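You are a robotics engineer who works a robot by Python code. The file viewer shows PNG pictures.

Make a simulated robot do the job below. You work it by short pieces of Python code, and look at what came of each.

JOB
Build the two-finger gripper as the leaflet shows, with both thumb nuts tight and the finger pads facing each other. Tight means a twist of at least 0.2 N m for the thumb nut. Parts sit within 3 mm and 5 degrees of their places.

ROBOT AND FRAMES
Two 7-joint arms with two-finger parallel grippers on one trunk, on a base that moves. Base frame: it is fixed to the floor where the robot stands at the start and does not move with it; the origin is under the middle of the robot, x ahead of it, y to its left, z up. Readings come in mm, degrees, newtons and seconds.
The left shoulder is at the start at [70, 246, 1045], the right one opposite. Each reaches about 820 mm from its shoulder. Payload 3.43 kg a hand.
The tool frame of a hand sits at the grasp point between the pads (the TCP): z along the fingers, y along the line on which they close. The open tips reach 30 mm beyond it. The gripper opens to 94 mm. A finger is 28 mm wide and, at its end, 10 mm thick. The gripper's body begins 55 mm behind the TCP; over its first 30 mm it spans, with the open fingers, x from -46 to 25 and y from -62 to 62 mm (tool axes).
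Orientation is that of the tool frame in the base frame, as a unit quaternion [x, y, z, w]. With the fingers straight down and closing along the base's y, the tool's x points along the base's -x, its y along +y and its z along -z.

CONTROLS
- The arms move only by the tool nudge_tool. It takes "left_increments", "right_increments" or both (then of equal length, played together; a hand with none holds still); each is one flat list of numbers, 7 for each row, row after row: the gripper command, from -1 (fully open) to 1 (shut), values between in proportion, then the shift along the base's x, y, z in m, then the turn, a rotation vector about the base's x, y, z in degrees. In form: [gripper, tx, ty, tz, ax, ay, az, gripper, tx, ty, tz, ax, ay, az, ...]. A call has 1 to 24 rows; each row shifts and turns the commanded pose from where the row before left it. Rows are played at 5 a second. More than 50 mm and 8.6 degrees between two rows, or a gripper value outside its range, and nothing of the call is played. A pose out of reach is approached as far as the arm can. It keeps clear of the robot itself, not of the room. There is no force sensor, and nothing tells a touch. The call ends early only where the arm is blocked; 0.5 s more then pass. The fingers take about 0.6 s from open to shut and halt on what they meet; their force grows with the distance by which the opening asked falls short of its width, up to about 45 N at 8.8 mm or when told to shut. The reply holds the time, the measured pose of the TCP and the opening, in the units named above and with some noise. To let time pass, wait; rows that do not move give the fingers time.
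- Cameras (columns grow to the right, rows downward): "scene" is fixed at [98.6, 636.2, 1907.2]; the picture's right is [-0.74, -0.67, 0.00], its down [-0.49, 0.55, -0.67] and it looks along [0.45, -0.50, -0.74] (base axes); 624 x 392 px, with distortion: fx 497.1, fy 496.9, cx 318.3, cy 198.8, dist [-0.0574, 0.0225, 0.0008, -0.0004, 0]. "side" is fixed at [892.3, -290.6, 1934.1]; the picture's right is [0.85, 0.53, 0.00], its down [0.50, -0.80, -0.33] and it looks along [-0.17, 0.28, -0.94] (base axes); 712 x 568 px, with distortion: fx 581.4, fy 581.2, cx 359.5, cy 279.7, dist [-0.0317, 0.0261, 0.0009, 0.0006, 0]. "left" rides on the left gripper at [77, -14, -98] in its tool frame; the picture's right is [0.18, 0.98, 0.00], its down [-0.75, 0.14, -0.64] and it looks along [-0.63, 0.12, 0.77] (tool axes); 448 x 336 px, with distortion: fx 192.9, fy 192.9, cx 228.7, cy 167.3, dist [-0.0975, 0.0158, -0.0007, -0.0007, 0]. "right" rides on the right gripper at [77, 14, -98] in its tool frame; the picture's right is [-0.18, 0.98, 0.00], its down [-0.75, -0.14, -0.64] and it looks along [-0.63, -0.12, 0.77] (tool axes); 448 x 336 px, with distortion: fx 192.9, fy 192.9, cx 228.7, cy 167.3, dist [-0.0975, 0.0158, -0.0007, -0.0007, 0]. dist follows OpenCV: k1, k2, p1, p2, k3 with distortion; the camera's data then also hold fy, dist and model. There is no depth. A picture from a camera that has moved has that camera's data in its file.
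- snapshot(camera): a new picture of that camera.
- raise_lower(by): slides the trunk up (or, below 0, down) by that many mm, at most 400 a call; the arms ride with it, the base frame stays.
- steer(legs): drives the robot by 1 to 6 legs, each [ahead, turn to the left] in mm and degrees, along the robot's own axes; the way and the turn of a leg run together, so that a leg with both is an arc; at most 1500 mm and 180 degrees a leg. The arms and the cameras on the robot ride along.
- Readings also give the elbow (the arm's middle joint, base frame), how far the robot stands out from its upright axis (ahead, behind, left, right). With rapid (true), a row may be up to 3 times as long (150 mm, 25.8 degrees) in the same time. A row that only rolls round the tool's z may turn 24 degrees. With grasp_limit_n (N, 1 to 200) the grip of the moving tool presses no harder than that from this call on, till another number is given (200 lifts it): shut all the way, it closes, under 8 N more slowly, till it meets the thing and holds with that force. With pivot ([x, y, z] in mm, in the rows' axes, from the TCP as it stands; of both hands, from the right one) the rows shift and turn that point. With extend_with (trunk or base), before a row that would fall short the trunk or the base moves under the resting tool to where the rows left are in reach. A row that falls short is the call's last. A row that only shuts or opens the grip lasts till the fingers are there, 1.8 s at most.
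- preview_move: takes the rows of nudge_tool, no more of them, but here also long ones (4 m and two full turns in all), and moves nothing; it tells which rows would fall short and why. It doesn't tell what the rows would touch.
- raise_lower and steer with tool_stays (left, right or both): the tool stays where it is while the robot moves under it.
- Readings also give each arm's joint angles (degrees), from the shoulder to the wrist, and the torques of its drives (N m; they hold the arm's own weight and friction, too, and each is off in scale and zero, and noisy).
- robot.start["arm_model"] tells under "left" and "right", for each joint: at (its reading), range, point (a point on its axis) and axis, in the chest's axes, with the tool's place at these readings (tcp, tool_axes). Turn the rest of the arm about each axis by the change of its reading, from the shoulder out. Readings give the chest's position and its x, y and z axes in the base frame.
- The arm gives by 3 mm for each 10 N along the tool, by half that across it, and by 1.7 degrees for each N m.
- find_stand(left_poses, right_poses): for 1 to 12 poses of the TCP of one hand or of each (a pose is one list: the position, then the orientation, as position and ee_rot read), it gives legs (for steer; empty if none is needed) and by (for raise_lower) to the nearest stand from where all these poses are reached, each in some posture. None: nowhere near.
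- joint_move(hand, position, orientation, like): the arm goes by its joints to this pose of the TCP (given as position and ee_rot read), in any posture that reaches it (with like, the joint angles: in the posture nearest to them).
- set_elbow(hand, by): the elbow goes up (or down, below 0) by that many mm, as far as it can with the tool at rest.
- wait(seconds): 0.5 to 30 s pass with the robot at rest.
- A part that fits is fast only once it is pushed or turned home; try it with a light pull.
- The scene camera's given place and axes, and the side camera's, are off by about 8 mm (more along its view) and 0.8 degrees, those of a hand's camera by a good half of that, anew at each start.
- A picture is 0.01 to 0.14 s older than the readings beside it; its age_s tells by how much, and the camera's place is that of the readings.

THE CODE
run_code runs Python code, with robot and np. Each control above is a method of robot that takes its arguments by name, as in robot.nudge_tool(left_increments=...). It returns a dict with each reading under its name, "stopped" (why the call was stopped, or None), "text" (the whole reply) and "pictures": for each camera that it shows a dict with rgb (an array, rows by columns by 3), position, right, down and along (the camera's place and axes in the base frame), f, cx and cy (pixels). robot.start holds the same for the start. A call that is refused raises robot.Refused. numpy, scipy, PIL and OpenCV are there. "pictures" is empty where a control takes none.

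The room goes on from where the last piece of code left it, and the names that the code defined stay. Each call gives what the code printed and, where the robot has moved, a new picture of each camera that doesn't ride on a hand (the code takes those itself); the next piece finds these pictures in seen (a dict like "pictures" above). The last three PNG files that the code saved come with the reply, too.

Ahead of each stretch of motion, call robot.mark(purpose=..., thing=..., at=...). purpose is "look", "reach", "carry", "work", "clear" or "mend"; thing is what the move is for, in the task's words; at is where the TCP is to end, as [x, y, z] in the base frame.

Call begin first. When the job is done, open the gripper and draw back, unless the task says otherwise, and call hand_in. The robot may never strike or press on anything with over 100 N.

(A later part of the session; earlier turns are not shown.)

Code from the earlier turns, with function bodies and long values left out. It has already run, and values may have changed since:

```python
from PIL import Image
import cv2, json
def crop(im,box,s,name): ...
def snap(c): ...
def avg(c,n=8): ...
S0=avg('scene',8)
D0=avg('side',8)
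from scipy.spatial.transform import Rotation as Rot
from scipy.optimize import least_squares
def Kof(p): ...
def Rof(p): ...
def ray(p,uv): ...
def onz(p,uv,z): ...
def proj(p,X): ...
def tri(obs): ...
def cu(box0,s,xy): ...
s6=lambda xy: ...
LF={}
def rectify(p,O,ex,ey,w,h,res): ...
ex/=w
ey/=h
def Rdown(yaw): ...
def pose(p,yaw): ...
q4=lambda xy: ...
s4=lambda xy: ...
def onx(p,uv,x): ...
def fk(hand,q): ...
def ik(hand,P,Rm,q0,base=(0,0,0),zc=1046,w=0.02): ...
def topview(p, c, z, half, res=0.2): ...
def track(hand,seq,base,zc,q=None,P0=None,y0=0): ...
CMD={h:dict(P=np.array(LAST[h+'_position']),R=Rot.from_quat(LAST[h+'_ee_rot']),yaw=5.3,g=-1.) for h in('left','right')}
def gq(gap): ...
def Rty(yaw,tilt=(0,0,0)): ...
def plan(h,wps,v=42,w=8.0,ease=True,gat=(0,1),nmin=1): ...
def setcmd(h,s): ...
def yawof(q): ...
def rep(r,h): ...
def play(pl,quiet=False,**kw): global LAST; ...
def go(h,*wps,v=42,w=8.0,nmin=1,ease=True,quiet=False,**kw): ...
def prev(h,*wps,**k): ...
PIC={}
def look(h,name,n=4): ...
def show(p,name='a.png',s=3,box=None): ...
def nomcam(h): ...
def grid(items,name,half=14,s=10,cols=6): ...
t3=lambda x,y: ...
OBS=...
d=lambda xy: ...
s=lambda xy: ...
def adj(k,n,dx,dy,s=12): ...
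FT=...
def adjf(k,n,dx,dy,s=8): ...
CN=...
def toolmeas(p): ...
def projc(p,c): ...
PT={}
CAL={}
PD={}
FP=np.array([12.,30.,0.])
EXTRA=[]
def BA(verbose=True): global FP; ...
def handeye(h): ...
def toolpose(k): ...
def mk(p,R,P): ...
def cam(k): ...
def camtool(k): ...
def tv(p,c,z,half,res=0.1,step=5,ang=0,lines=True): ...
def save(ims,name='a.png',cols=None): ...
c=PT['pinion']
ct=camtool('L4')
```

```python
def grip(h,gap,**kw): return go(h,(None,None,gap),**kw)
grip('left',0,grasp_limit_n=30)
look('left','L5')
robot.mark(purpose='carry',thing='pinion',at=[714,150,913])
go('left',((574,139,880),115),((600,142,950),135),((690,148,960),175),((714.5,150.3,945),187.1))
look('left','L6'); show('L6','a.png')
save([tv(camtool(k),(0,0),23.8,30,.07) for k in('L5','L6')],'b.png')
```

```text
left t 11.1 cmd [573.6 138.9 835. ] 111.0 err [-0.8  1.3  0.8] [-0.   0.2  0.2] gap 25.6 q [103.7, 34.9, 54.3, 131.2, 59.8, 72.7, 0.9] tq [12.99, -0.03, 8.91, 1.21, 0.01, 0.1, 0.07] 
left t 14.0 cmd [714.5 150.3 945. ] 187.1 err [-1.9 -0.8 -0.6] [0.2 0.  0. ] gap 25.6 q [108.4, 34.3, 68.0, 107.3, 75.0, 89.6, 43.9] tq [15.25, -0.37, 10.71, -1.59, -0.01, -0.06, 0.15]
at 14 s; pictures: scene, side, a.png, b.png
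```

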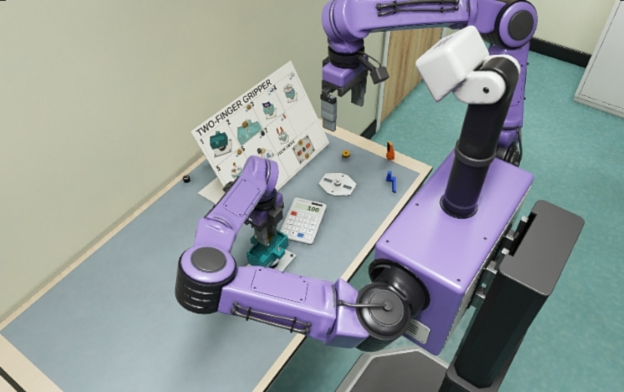

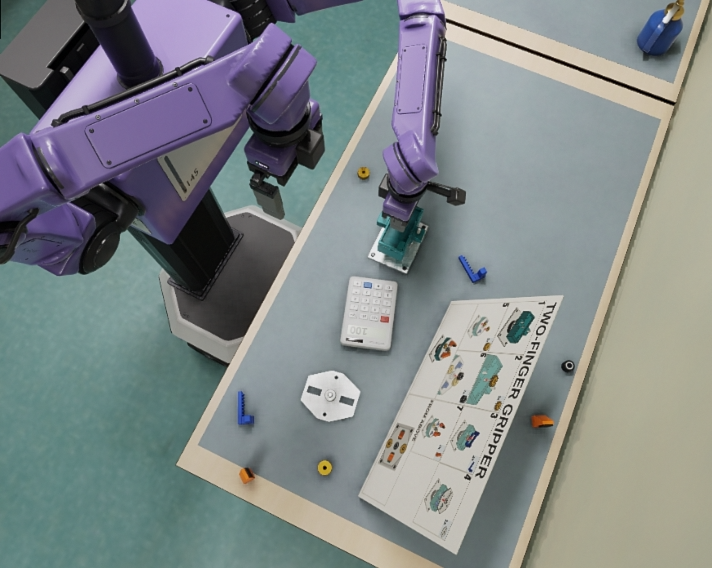

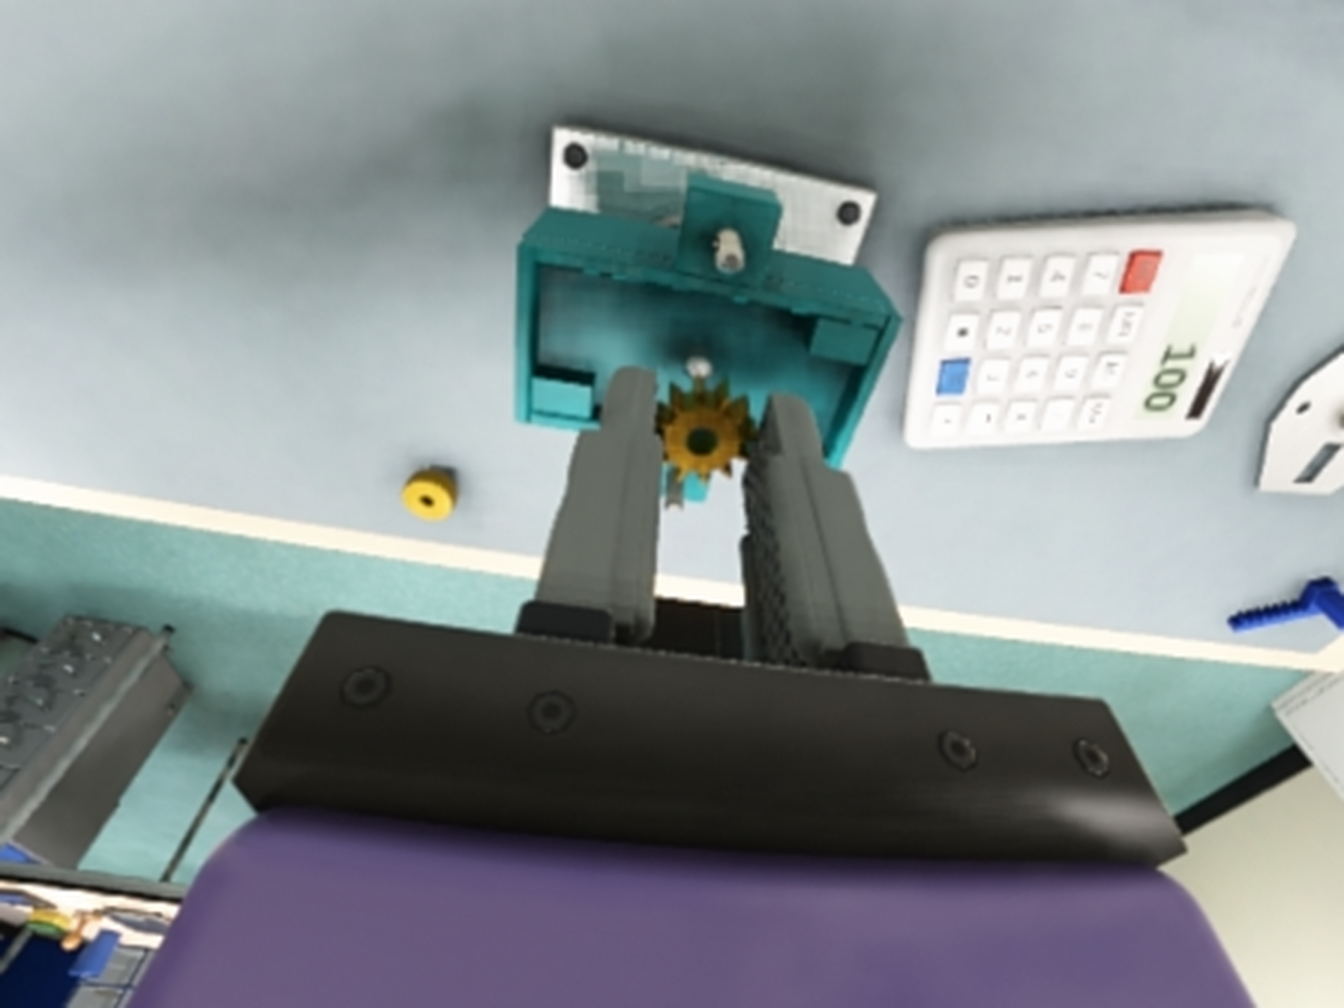

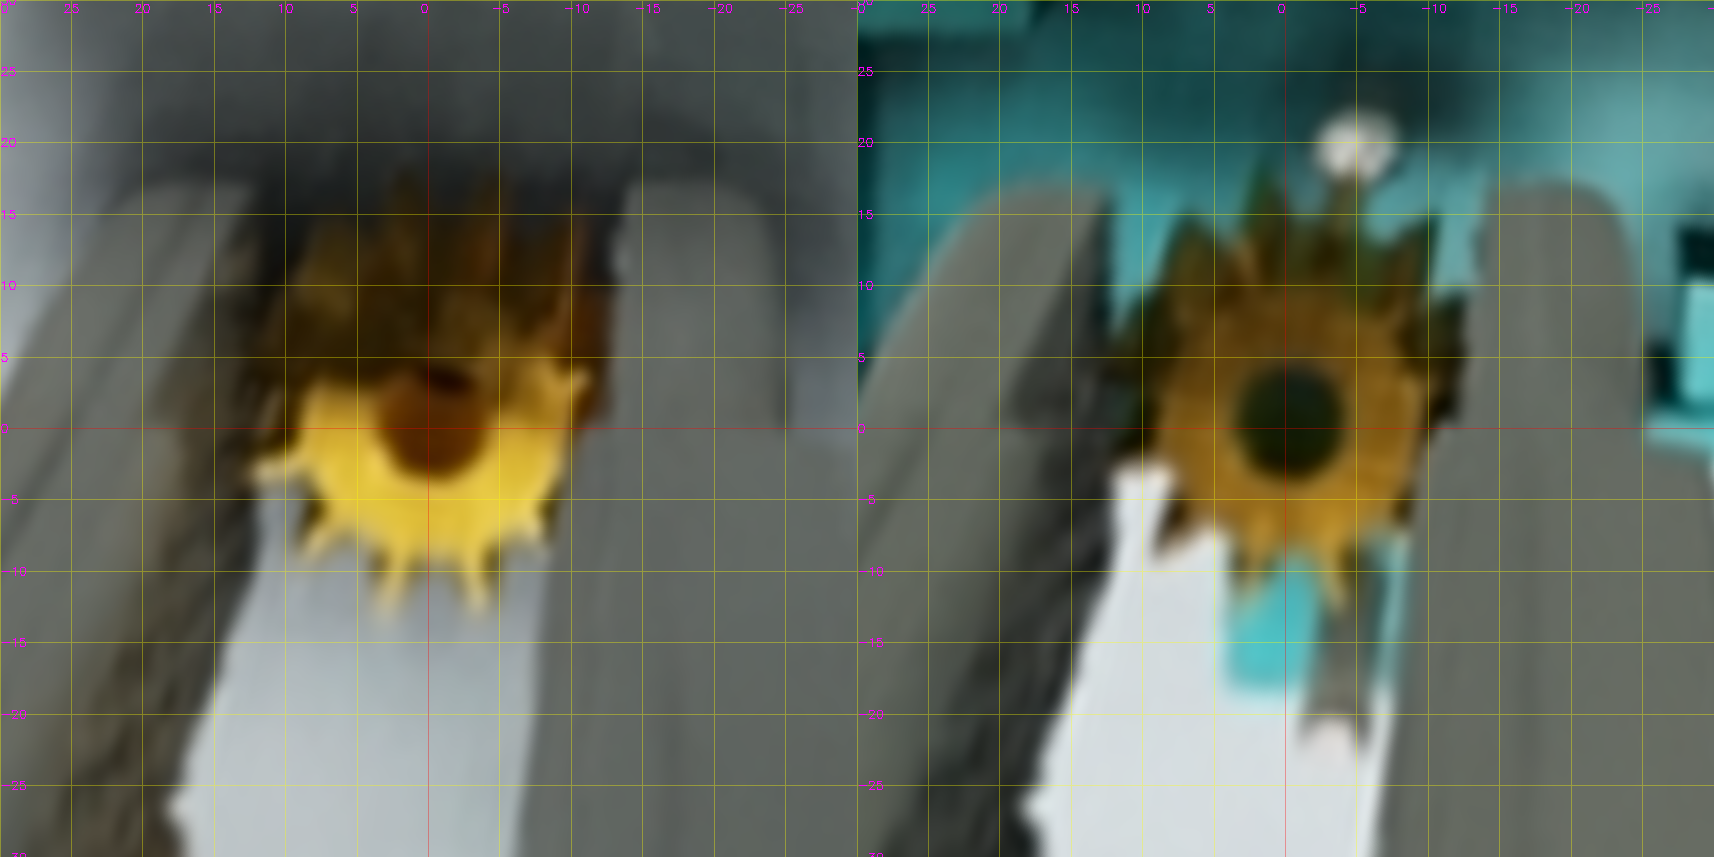

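```python
OBS['L4']={'pinion':tuple(proj(camtool('L4'),[[0.6,-0.65,23.8]])[0]),'bNL':t3(252,429),'pNL':t3(288,461)}
OBS['L6']={'bFL':t3(575,155),'bFR':t3(848,213),'nutA':t3(427,500),'blue':t3(952,377),'red':t3(1142,271),'cH1':t3(1302,408),'studF':t3(730,259),'pin':t3(698,368),'hFL':t3(517,246),'hFR':t3(902,319),'hNL':t3(514,421),'studN':t3(673,507)}
OBS['L1'].update({'hNR':t3(441,256),'hFR':t3(446,328),'hFL':t3(590,348),'hNL':t3(599,277)})
grid([(k,uv,k+' '+n) for k in('L4','L6') for n,uv in OBS[k].items()]+[('L1',OBS['L1'][n],'L1 '+n) for n in('hNR','hFR','hFL','hNL')],'a.png',half=10,s=12,cols=7)
```

```text
at 14 s; pictures: a.png
```

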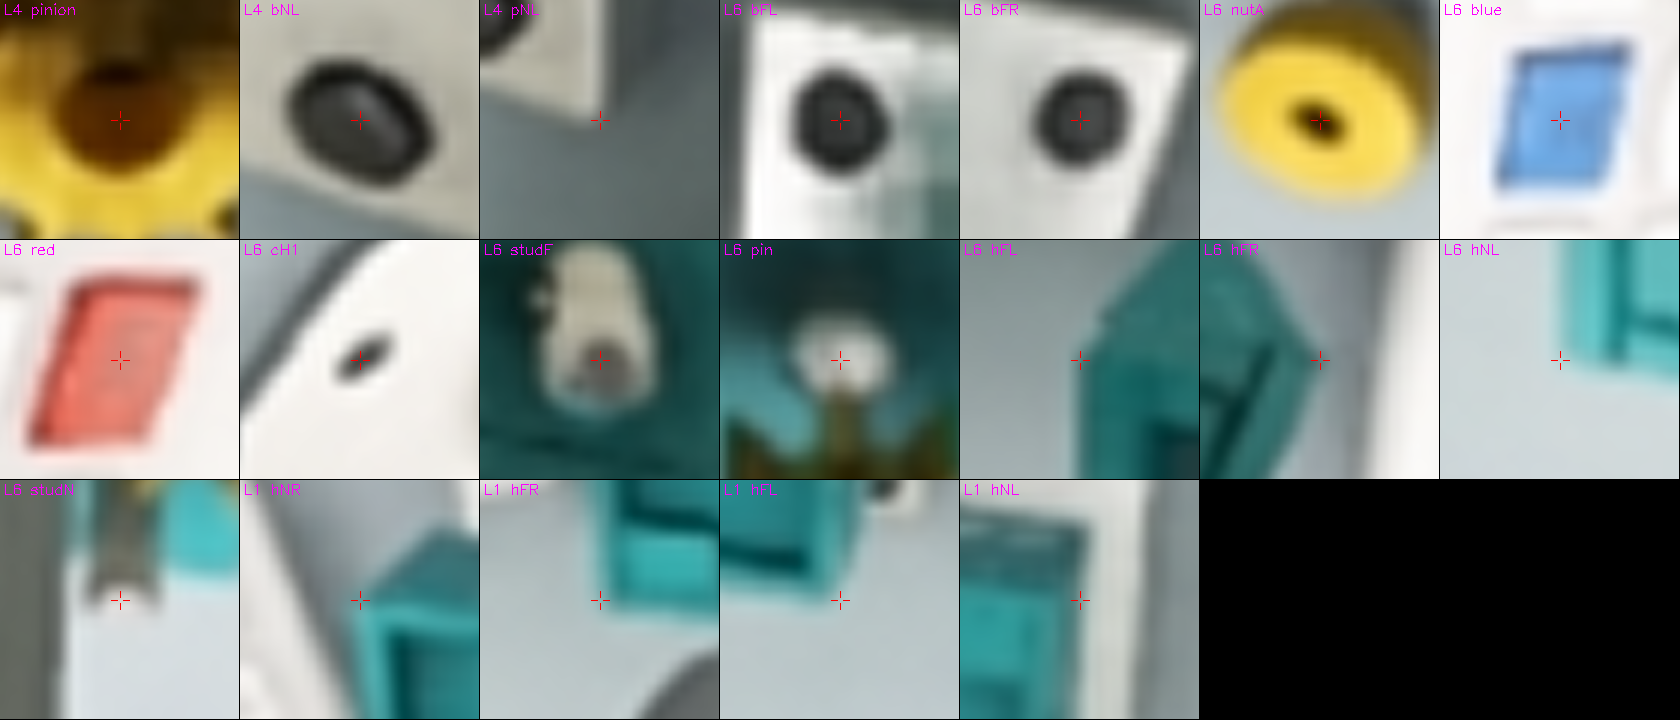

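```python
adj('L4','bNL',1,3);adj('L4','pNL',2,9);adj('L6','bFL',0,3);adj('L6','bFR',1,1);adj('L6','nutA',-2,2);adj('L6','blue',4,-4);adj('L6','red',-6,1);adj('L6','cH1',3,-1);adj('L6','studF',0,10);adj('L6','pin',1,-1)
adj('L6','hFL',0,-6);adj('L6','hFR',-1,-3);adj('L6','hNL',2,4);adj('L6','studN',4,10);adj('L1','hNR',-3,-3);adj('L1','hFR',7,8);adj('L1','hFL',0,3);adj('L1','hNL',3,0)
BA()
c=PT['pin']
ang=np.degrees(np.arctan2(*(PT['studF']-PT['studN'])[[1,0]]));print(ang,[np.degrees(np.arctan2(*(PT[a]-PT[b])[[1,0]])) for a,b in(('hFL','hFR'),('bFL','bFR'),('bNL','bNR'))])
save([tv(cam('L6'),c,PT['hFL'][2],60,.1,ang=7.3)],'a.png')
```

```text
rms 0.2237925667967603 big [('L1', 'hNL', array([-1.9, -0.1])), ('S0', 'studN', array([-0. , -0.9]))]
left [-0.1  -4.02  4.68  0.3  -0.02 -0.29] [0.54 0.32 0.8  0.07 0.11 0.14]
right [-3.43 -5.26  4.52 -0.48 -0.13 -0.11] [0.65 0.43 0.84 0.11 0.14 0.14]
scene [ 4.59 -2.65  2.    0.3  -0.17 -0.31] [4.97 3.59 5.54 0.2  0.26 0.16]
side [ 0.34 -5.5   4.76 -0.07 -0.34 -0.18] [4.39 4.8  3.58 0.24 0.22 0.15]
fp [13.64 29.82  0.77] [0.15 0.5  0.23]
L1 [ 0.32 -0.28  0.04 -0.01 -0.02 -0.02] tcp-cmd [-1.09 -0.34 -0.4 ]
L2 [-0.73  0.87  0.03  0.01  0.02  0.01] tcp-cmd [-1.63  0.63 -0.33]
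L3 [-0.3   0.47 -0.11 -0.01 -0.01  0.  ] tcp-cmd [-1.29  1.04  0.34]
R1 [ 0.13  0.02 -0.1   0.02 -0.    0.01] tcp-cmd [-0.22  0.02 -0.92]
L4 [ 0.05 -0.59 -0.05 -0.   -0.   -0.01] tcp-cmd [-1.63  1.    0.2 ]
L6 [ 0.43 -0.33  0.16 -0.02 -0.    0.02] tcp-cmd [-2.09 -0.21 -0.03]
bFL [743.34 206.73 809.29] [0.49 0.53 1.33]
bFR [756.05 106.01 808.52] [0.53 0.57 1.41]
bNL [672.   197.45 809.02] [0.45 0.54 1.09]
bNR [684.9   96.61 808.73] [0.52 0.43 1.17]
blue [712.    32.52 812.47] [0.55 0.52 1.13]
cH1 [ 758.51 -158.97  804.39] [0.97 0.92 1.24]
cH2 [ 777.56 -230.27  804.34] [1.19 1.1  1.58]
hFL [733.88 206.52 887.93] [0.48 0.48 1.01]
hFR [747.12 104.01 887.27] [0.51 0.51 0.97]
hNL [680.9  199.89 887.99] [0.43 0.45 0.92]
nutA [567.25 248.48 814.58] [0.45 0.55 1.1 ]
nutB [ 831.41 -311.94  812.43] [1.45 1.37 2.03]
pNL [661.95 204.31 808.49] [0.54 0.92 1.36]
pNR [677.35  87.29 806.86] [0.98 0.45 2.13]
pin [714.2  151.59 885.99] [0.47 0.45 1.05]
pinion [572.21 140.16 810.1 ] [0.4  0.47 1.1 ]
red [779.33 -11.82 815.82] [0.69 0.67 1.12]
studF [750.36 156.35 903.25] [0.54 0.5  1.27]
studN [677.4  146.72 905.75] [0.42 0.42 0.88]
7.517213041925096 [np.float64(97.3625426193101), np.float64(97.1936825538216), np.float64(97.29039581650711)]
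at 14 s; pictures: a.png
```

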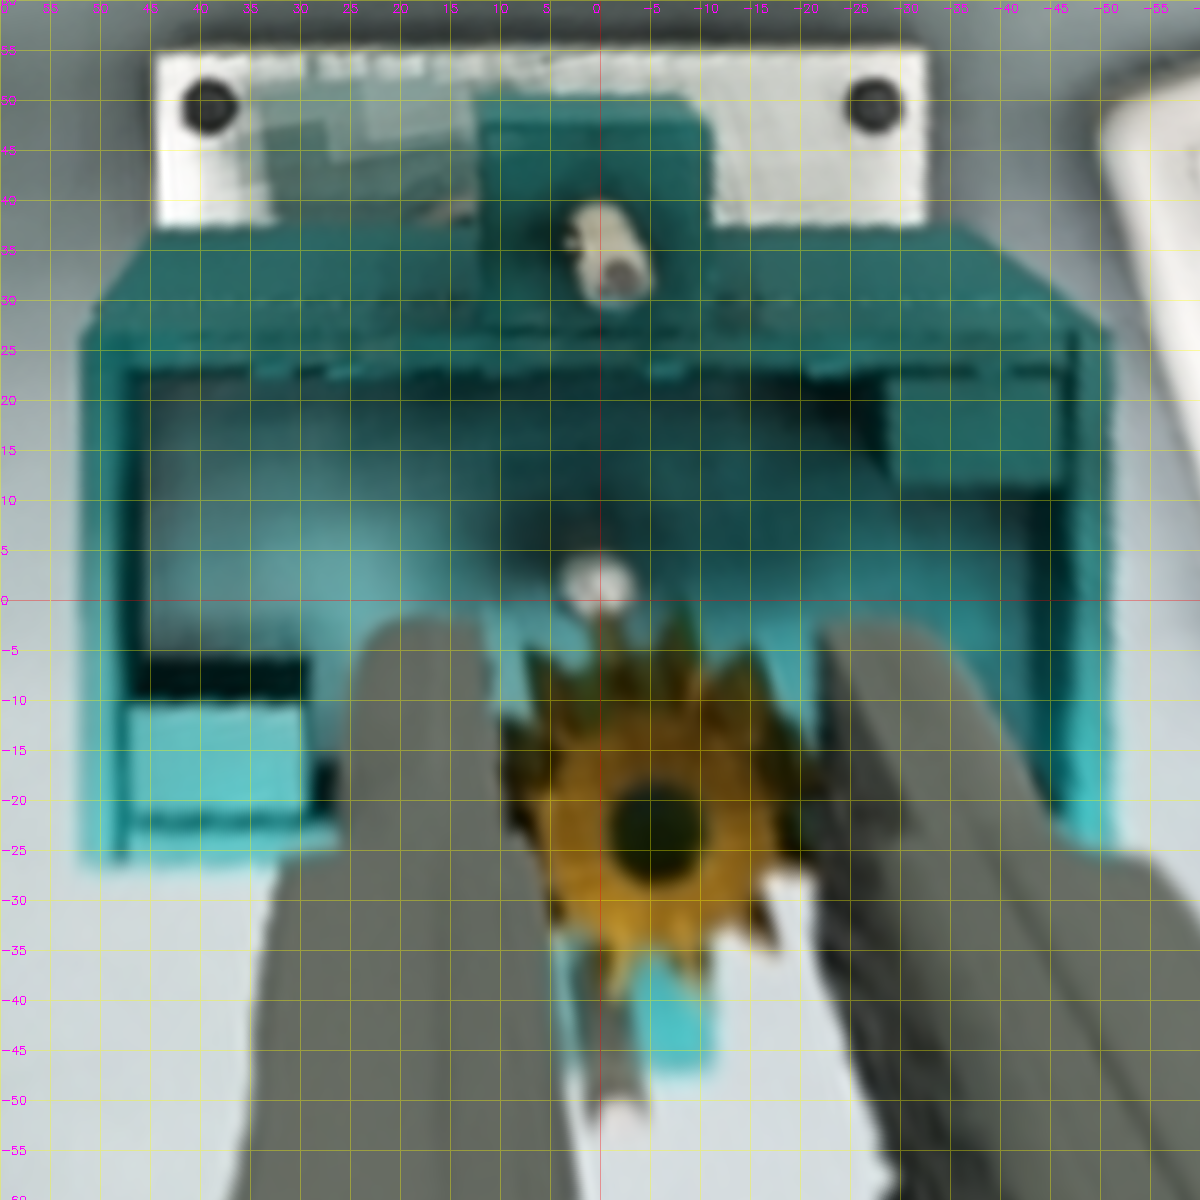

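```python
del OBS['L1']['hNL']
BA(False)
HA=7.3; HC=np.r_[np.mean([PT[n][:2] for n in('bFL','bFR','bNL','bNR')]+[(PT['hFR'][:2]+PT['hNL'][:2])/2]*4,0),np.mean([PT[n][2] for n in('hFL','hFR','hNL')])]
print(HC)
RH=Rot.from_euler('z',HA,degrees=True)
def H(a,b,z=0): return HC+RH.apply([a,b,z])
def toH(P): return RH.inv().apply(np.array(P)-HC)
def darkc(p,uv,r=5,thr=None):
    g=cv2.GaussianBlur(p['rgb'].astype(np.float32),(0,0),.4)
    M=np.array([[1/8,0,uv[0]-r],[0,1/8,uv[1]-r]]);t=cv2.warpAffine(g,M,(16*r+1,16*r+1),flags=cv2.INTER_CUBIC|cv2.WARP_INVERSE_MAP)
    t=t[...,0]; yy,xx=np.mgrid[:t.shape[0],:t.shape[1]]; rr=np.hypot(xx-8*r,yy-8*r)
    lo=np.percentile(t[rr<3*r],30);hi=np.median(t[(rr>7*r)&(rr<8*r)])
    n,l=cv2.connectedComponents(((t<(lo+hi)/2)&(rr<8*r)).astype(np.uint8)); m=l==l[8*r,8*r]
    return np.array([xx[m].mean()/8-r+uv[0],yy[m].mean()/8-r+uv[1]])
ct=camtool('L6'); uv=darkc(PIC['L6'],t3(701,440),8)
zt=toolpose('L4')[1][2]-PT['pinion'][2]
pin_t=onz(ct,uv,zt); print('pinion in tool',pin_t)
Rt,Pt=toolpose('L6'); cur=Pt+Rt.apply(pin_t); print('pinion now',toH(cur))
tgt=CMD['left']['P']+ (H(0,0,0)+[0,0,11]-cur); print(tgt)
go('left',(tgt,187.3),v=15)
look('left','L7')
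def overlay(p,polys,name=None,s=6,box=None,col=(255,0,0)):
    box=box or (150,50,320,190); x0,y0,x1,y1=box
    im=cv2.resize(p['rgb'][y0:y1,x0:x1],None,fx=s,fy=s,interpolation=cv2.INTER_CUBIC); ov=im.copy()
    for P in polys:
        P=np.array(P); Q=np.vstack([np.linspace(P[i],P[i+1],8) for i in range(len(P)-1)])
        uv=(proj(p,Q)-[x0,y0]+.5)*s-.5; cv2.polylines(ov,[np.round(uv*16).astype(np.int32)],False,col,1,cv2.LINE_AA,4)
    im=cv2.addWeighted(im,.35,ov,.65,0)
    if name: Image.fromarray(im).save(name)
    return im
def rect(F,a0,a1,b0,b1,z): return [F(a0,b0,z),F(a1,b0,z),F(a1,b1,z),F(a0,b1,z),F(a0,b0,z)]
def circ(F,a,b,z,r): return [F(a+r*np.cos(t),b+r*np.sin(t),z) for t in np.linspace(0,2*np.pi,25)]
def hmodel(): return [rect(H,-26.7,26.7,-51.7,51.7,0),rect(H,-22.7,22.7,-47.7,47.7,0),rect(H,11,22.7,-47.7,-29.5,0),rect(H,-22.7,-11,29.5,47.7,0)]+[circ(H,a,0,z,3) for a in(-37,37) for z in(0,17)]+[rect(H,26.7,48,-11.5,11.5,0),rect(H,-48,-26.7,-11.5,11.5,0)]
overlay(cam('L7'),hmodel()+[circ(H,0,0,-1,3.5),circ(H,0,0,11,3.9)],'a.png',8,(140,60,330,200))
```

```text
rms 0.17504728590551255 big [('S0', 'studN', array([-0. , -0.9])), ('L1', 'mn', array([-0.7, -0.4]))]
[714.02 151.73 887.85]
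pinion in tool [-0.01 -0.13 25.13]
pinion now [-1.91 -1.3  31.99]
[716.23 151.83 924.01]
left t 14.9 cmd [716.2 151.8 924. ] 187.3 err [-1.   0.3 -0.4] [ 0.2  0.1 -0.2] gap 25.6 q [106.1, 33.9, 67.0, 106.7, 73.7, 87.3, 44.9] tq [15.34, -0.47, 10.38, -1.1, -0.15, -0.04, 0.16]
at 15 s; pictures: scene, side, a.png
```

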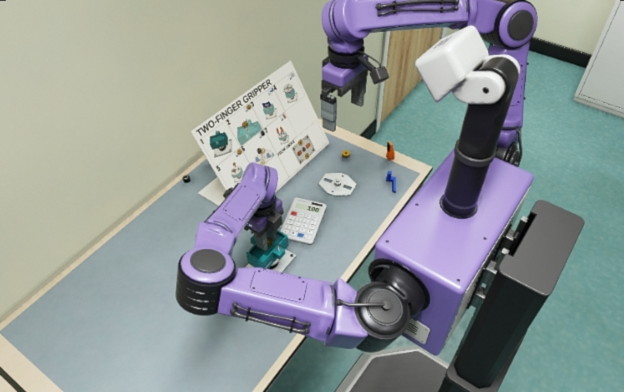

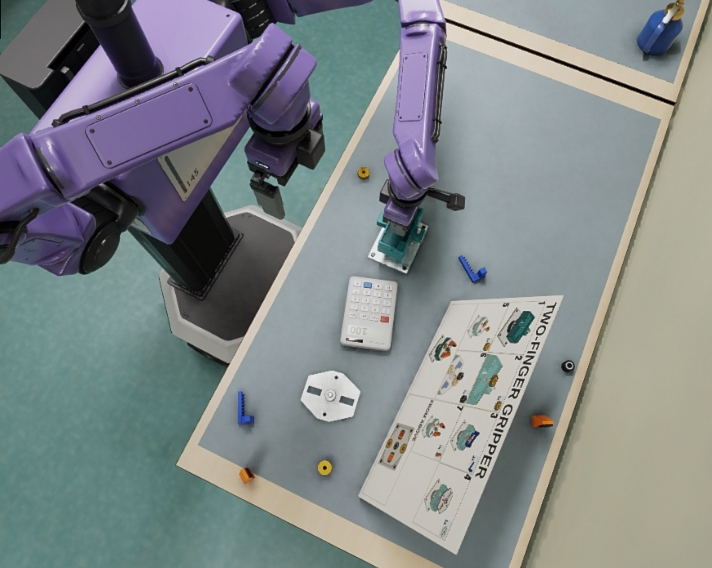

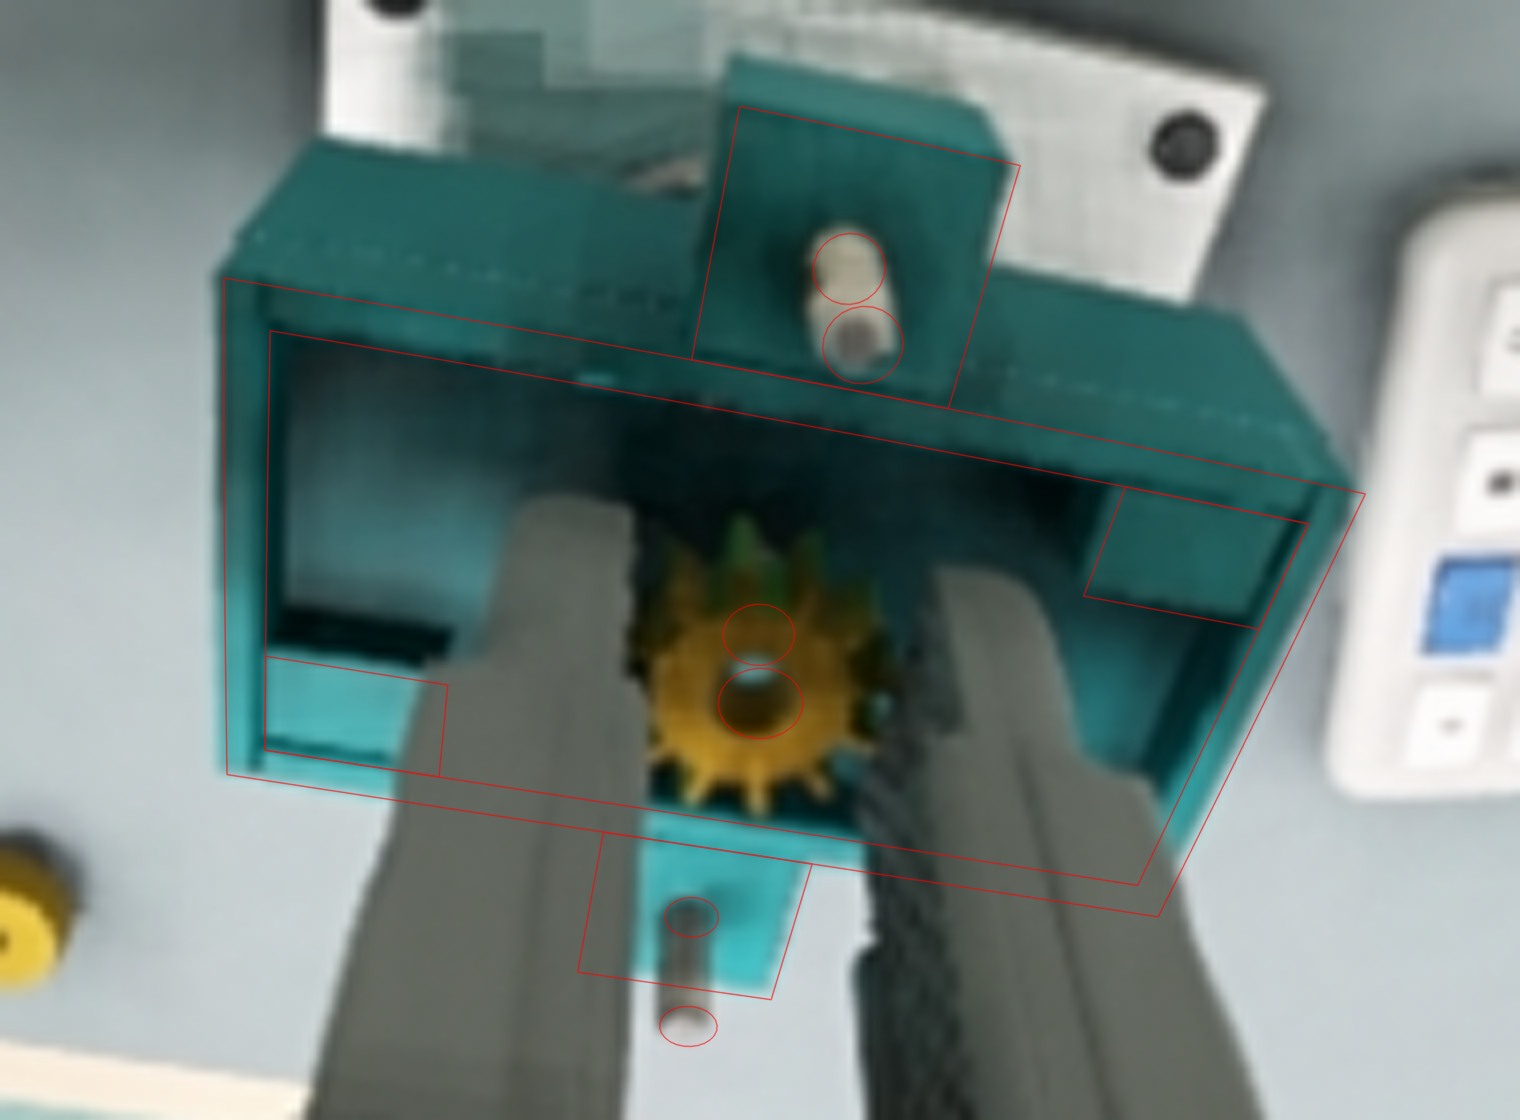

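```python
t8=lambda x,y:cu((140,60),8,(x,y))
def autob(k,names,r=6):
    c=cam(k); OBS.setdefault(k,{})
    for n in names: OBS[k][n]=tuple(darkc(PIC[k],darkc(PIC[k],proj(c,PT[n])[0],r),r))
OBS['L7']={'hFL':t8(215,272),'hFR':t8(1357,489),'hNL':t8(218,771),'studF':t8(856,339)}
autob('L7',['bFL','bFR'],8)
BA(False)
Rt,Pt=toolpose('L7'); print(toH(Pt+Rt.apply(pin_t)),Pt-CMD['left']['P'])
overlay(cam('L7'),hmodel()+[circ(H,0,0,-1,3.5),circ(H,0,0,11,3.9)],'a.png',8,(140,50,330,200))
```

```text
rms 0.21204784038050986 big [('S0', 'studN', array([-0. , -0.9])), ('L7', 'bFL', array([-1.5,  0.2])), ('L1', 'mn', array([-0.8, -0.4]))]
[ 0.48  0.53 10.82] [-1.71  0.24 -0.21]
at 15 s; pictures: a.png
```

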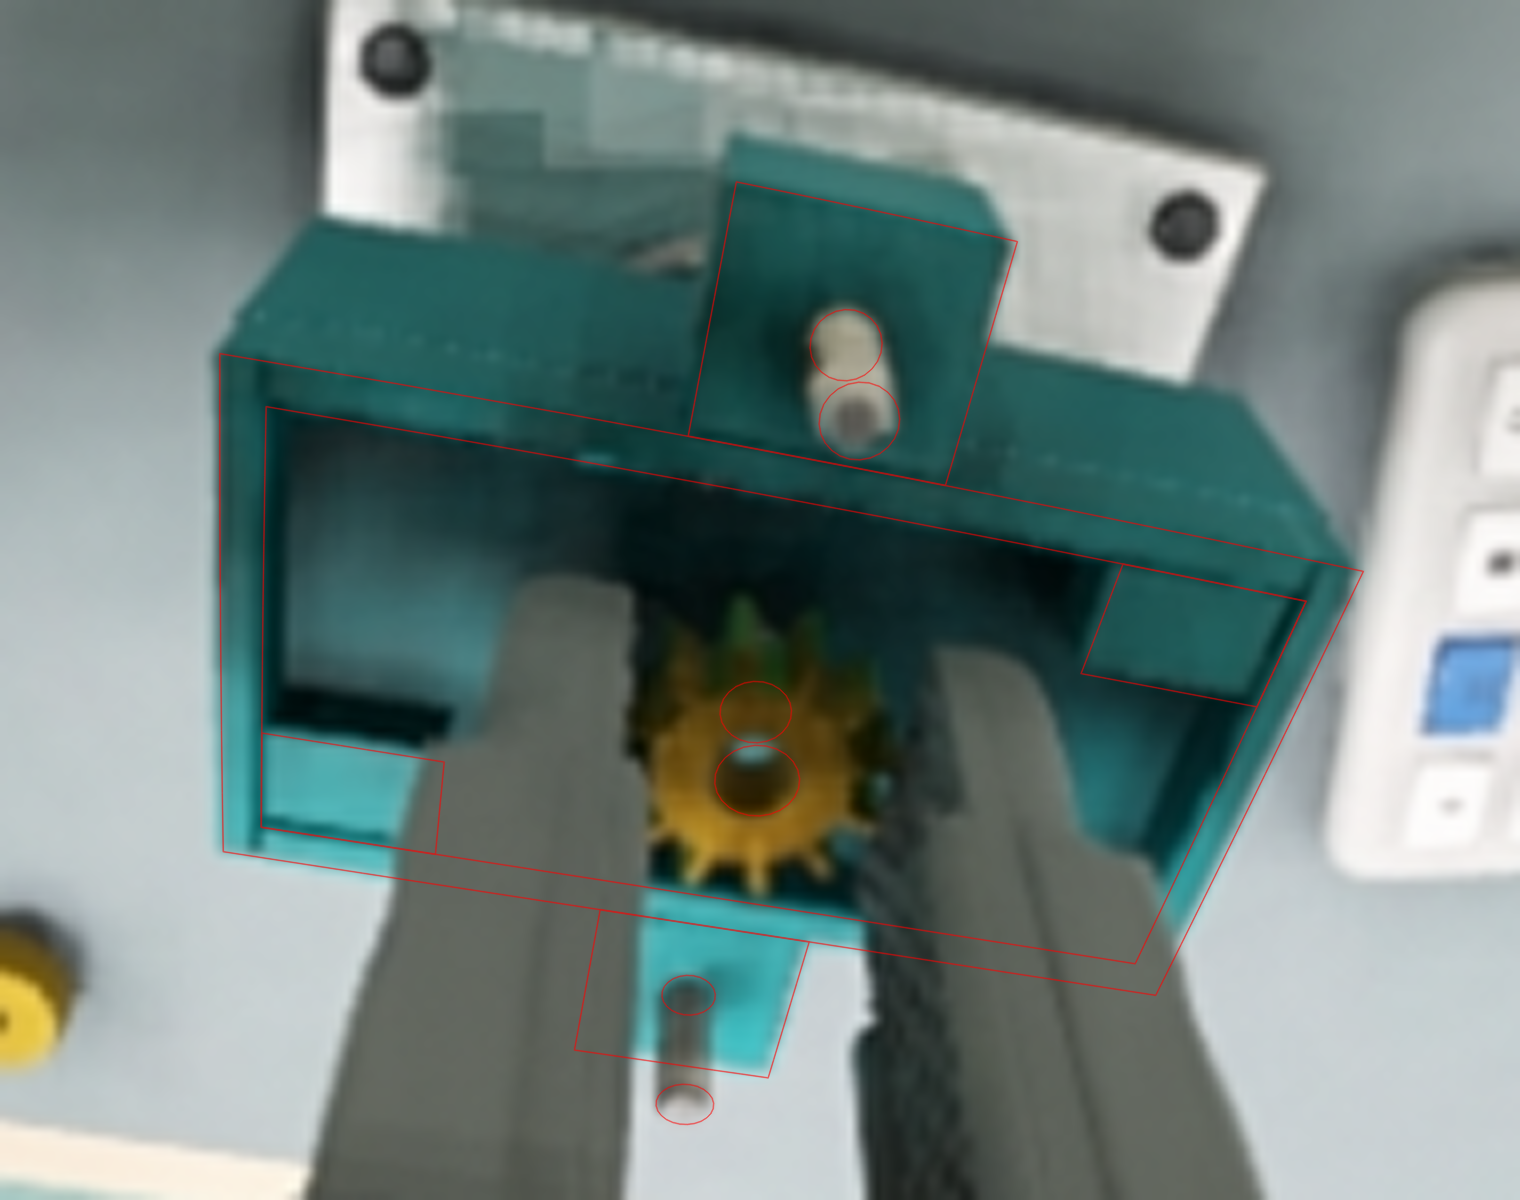

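```python
OBS['L7']['bFL']=cu((140,50),8,(396,62));OBS['L7']['bFR']=cu((140,50),8,(1185,226))
BA(False)
HC=np.r_[np.mean([PT[n][:2] for n in('bFL','bFR','bNL','bNR')]+[(PT['hFR'][:2]+PT['hNL'][:2])/2]*4,0),np.mean([PT[n][2] for n in('hFL','hFR','hNL')])]
Rt,Pt=toolpose('L7'); pin_t=onz(camtool('L7'),uv,25.1); off=toH(Pt+Rt.apply(pin_t)); print(HC,off)
P=CMD['left']['P']-RH.apply([off[0],off[1],0])*0.7
go('left',(P+[0,0,-3],),(P+[0,0,-12],),v=3.5,ease=False)
look('left','L8')
overlay(cam('L8'),hmodel(),'a.png',8,(140,50,330,200))
```

```text
rms 0.17381828487059087 big [('S0', 'studN', array([-0. , -0.9])), ('L1', 'mn', array([-0.8, -0.4]))]
[714.04 151.99 887.64] [ 0.41  0.22 10.92]
left t 16.1 cmd [716.  151.6 912. ] 187.3 err [-1.3 -0.5  0.9] [ 0.2  0.1 -0.2] gap 25.6 q [104.9, 33.6, 66.5, 106.3, 73.1, 86.1, 45.6] tq [15.88, -0.5, 10.45, -0.74, -0.11, -0.17, 0.1]
at 16 s; pictures: scene, side, a.png
```

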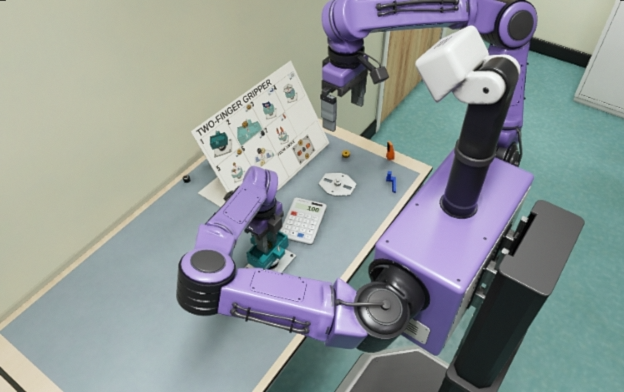

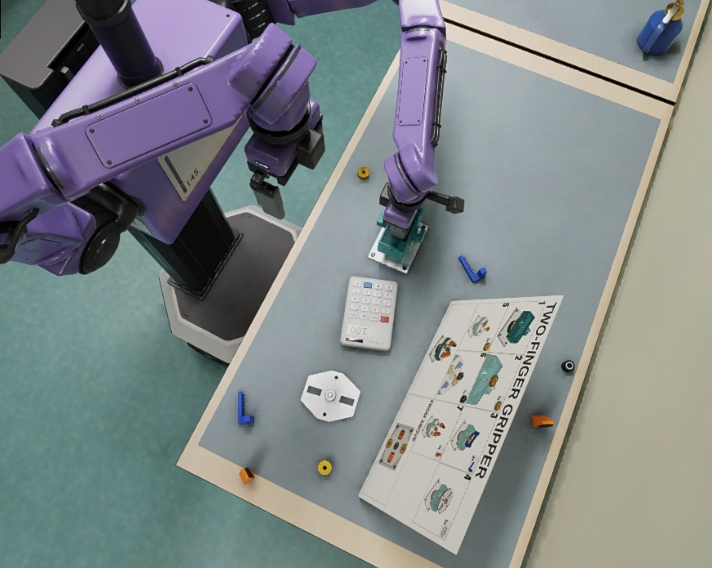

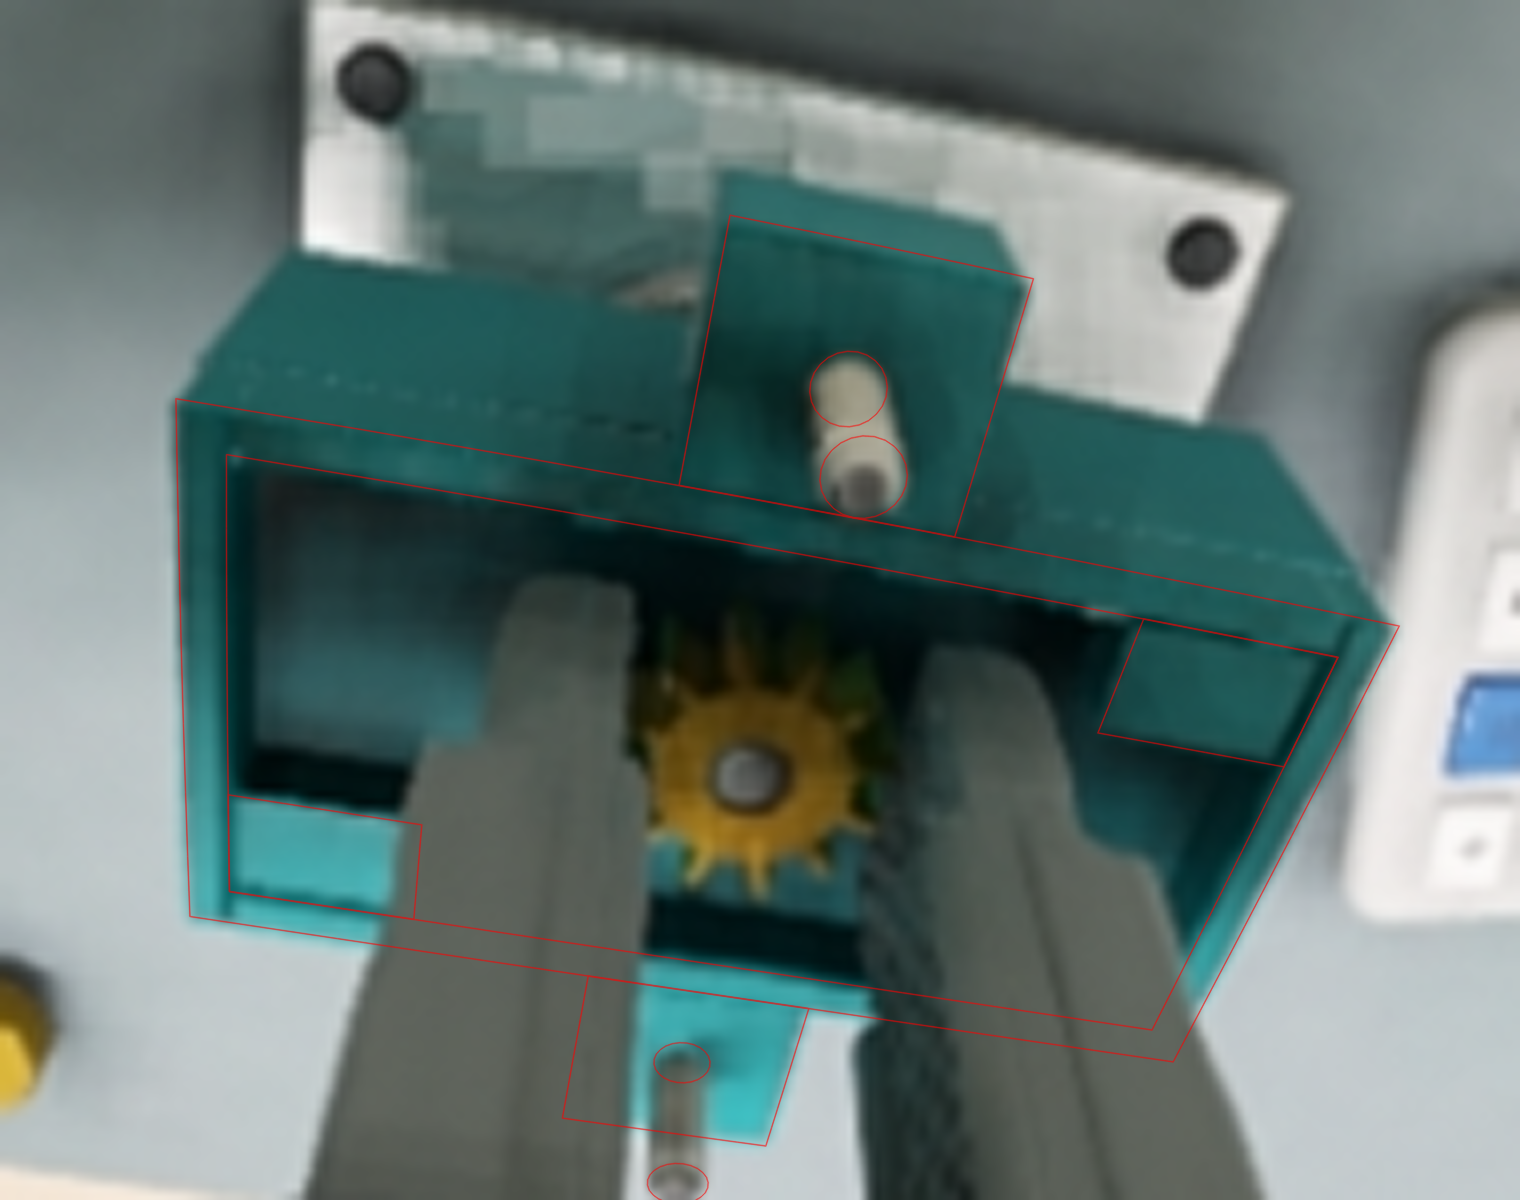

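```python
go('left',(CMD['left']['P']+[0,0,-2.5],),v=2.5)
look('left','L9')
ZT=802.1
ims=[tv(cam('D0'),(872,185),ZT+8,45,.1,ang=146.6),tv(cam('D0'),(645,-300),ZT+8,45,.1,ang=125.8)]
save(ims,'a.png')
overlay(cam('L9'),hmodel(),'b.png',6,(140,50,330,200));
```

```text
left t 16.6 cmd [716.  151.6 909.5] 187.3 err [-1.4 -0.4  3.3] [ 0.1  0.  -0.2] gap 25.6 q [104.9, 33.6, 66.5, 106.3, 73.0, 86.0, 45.6] tq [12.82, -0.66, 8.84, -0.9, -0.07, -0.27, 0.13]
at 17 s; pictures: scene, side, a.png, b.png
```

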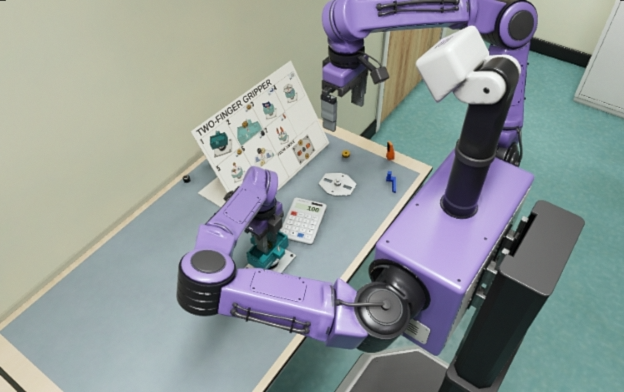

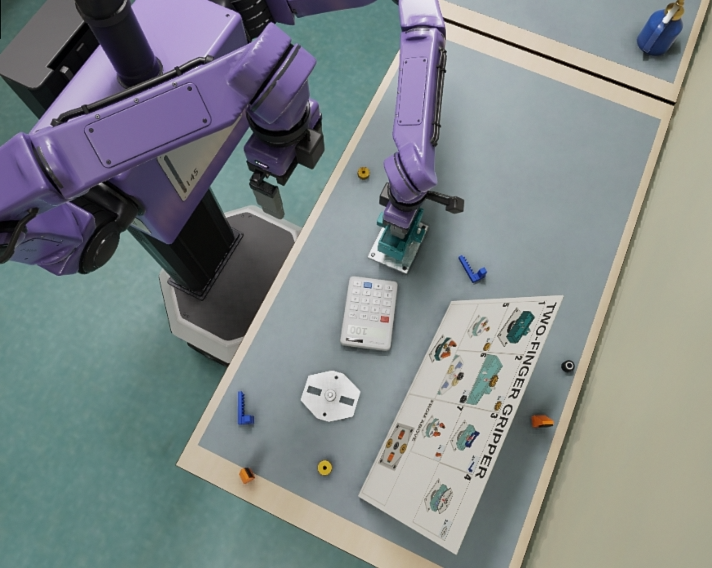

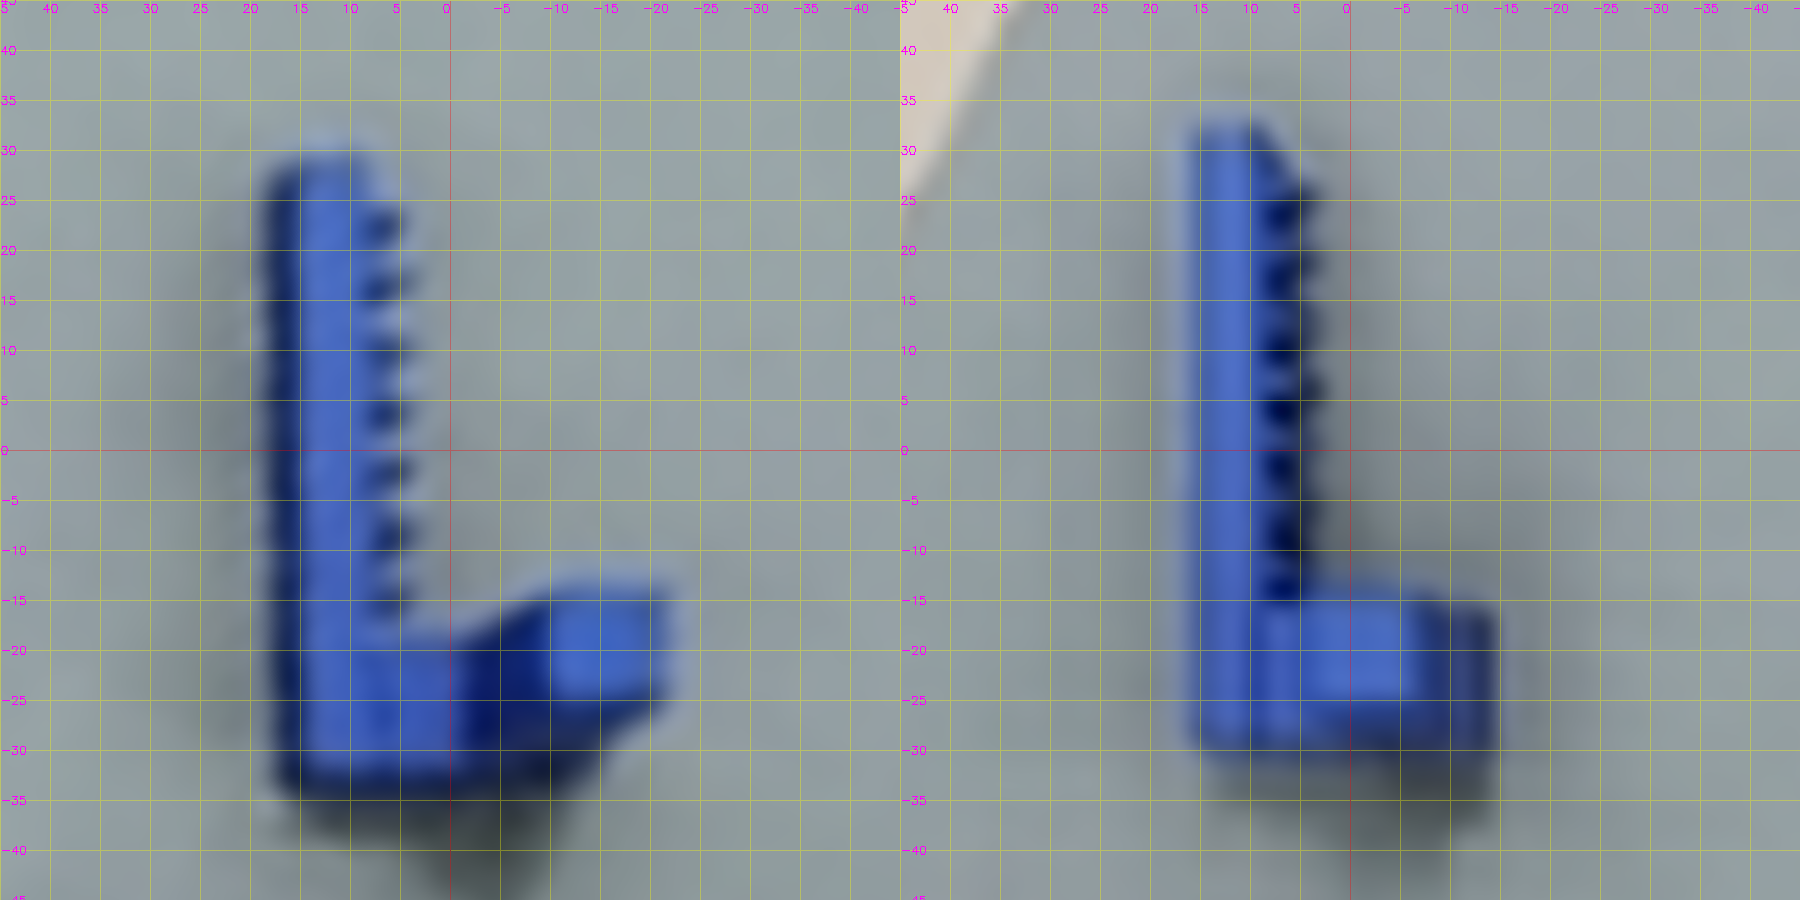

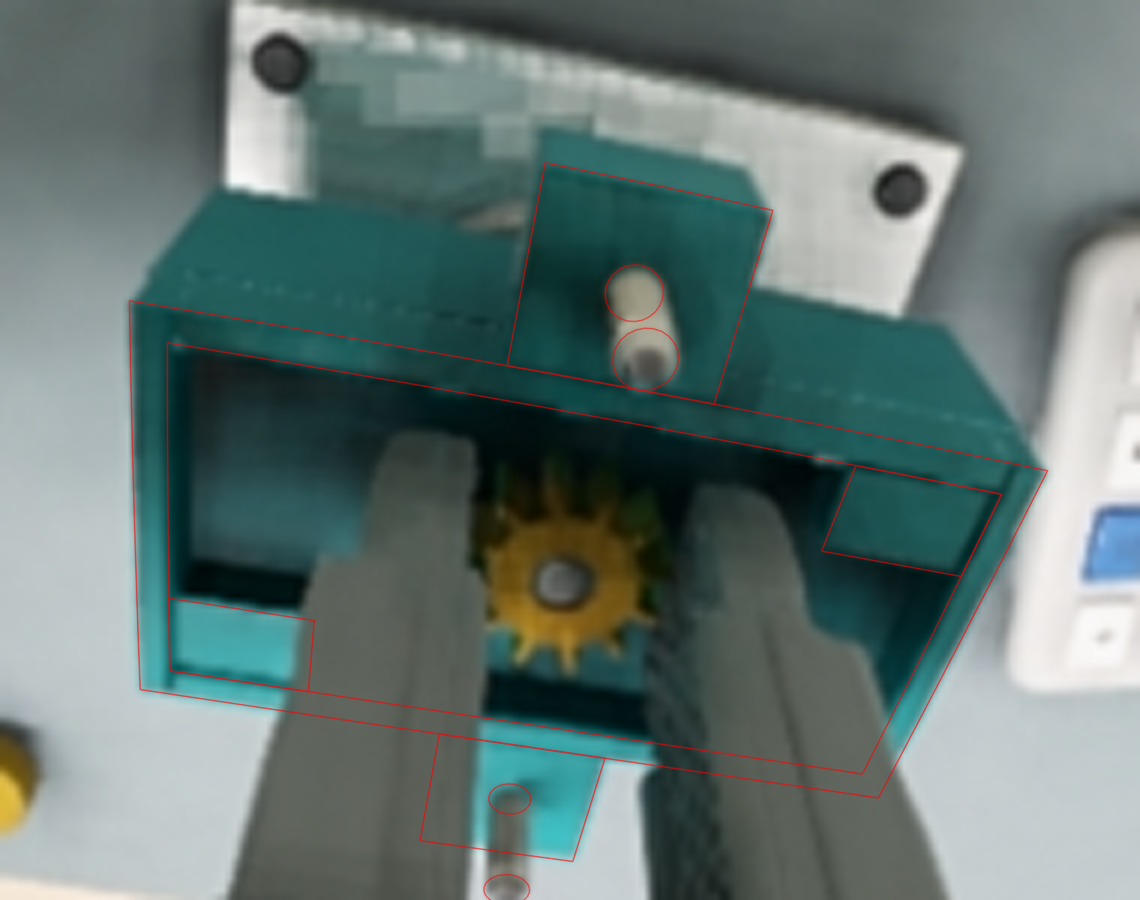

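```python
t8=lambda x,y:cu((140,50),8,(x,y))
OBS['L8']={'hFL':t8(175,402),'hFR':t8(1396,628),'hNL':t8(189,920),'studF':t8(863,488),'bFL':t8(375,83),'bFR':t8(1202,254)}
BA(False)
print(toolpose('L8')[1],PT['studF'],PT['studN'],PT['hFL'])
c8=cam('L8'); print(toH(c8['position']))
save([tv(c8,HC,HC[2],55,.08,ang=HA)],'a.png')
# leaflet
O=LF['TL'];
im=rectify(D0,O+ex*255+ey*205,ex,ey,110,90,.1); im2=rectify(S0,O+ex*255+ey*205,ex,ey,110,90,.1)
save([im,im2],'b.png')
```

```text
rms 0.17551338963954857 big [('S0', 'studN', array([ 0. , -0.8])), ('L1', 'mn', array([-0.8, -0.4]))]
[714.71 151.89 912.47] [750.33 156.47 904.1 ] [677.35 146.83 905.67] [733.82 206.67 887.7 ]
[ 77.67  17.3  117.87]
at 17 s; pictures: a.png
```

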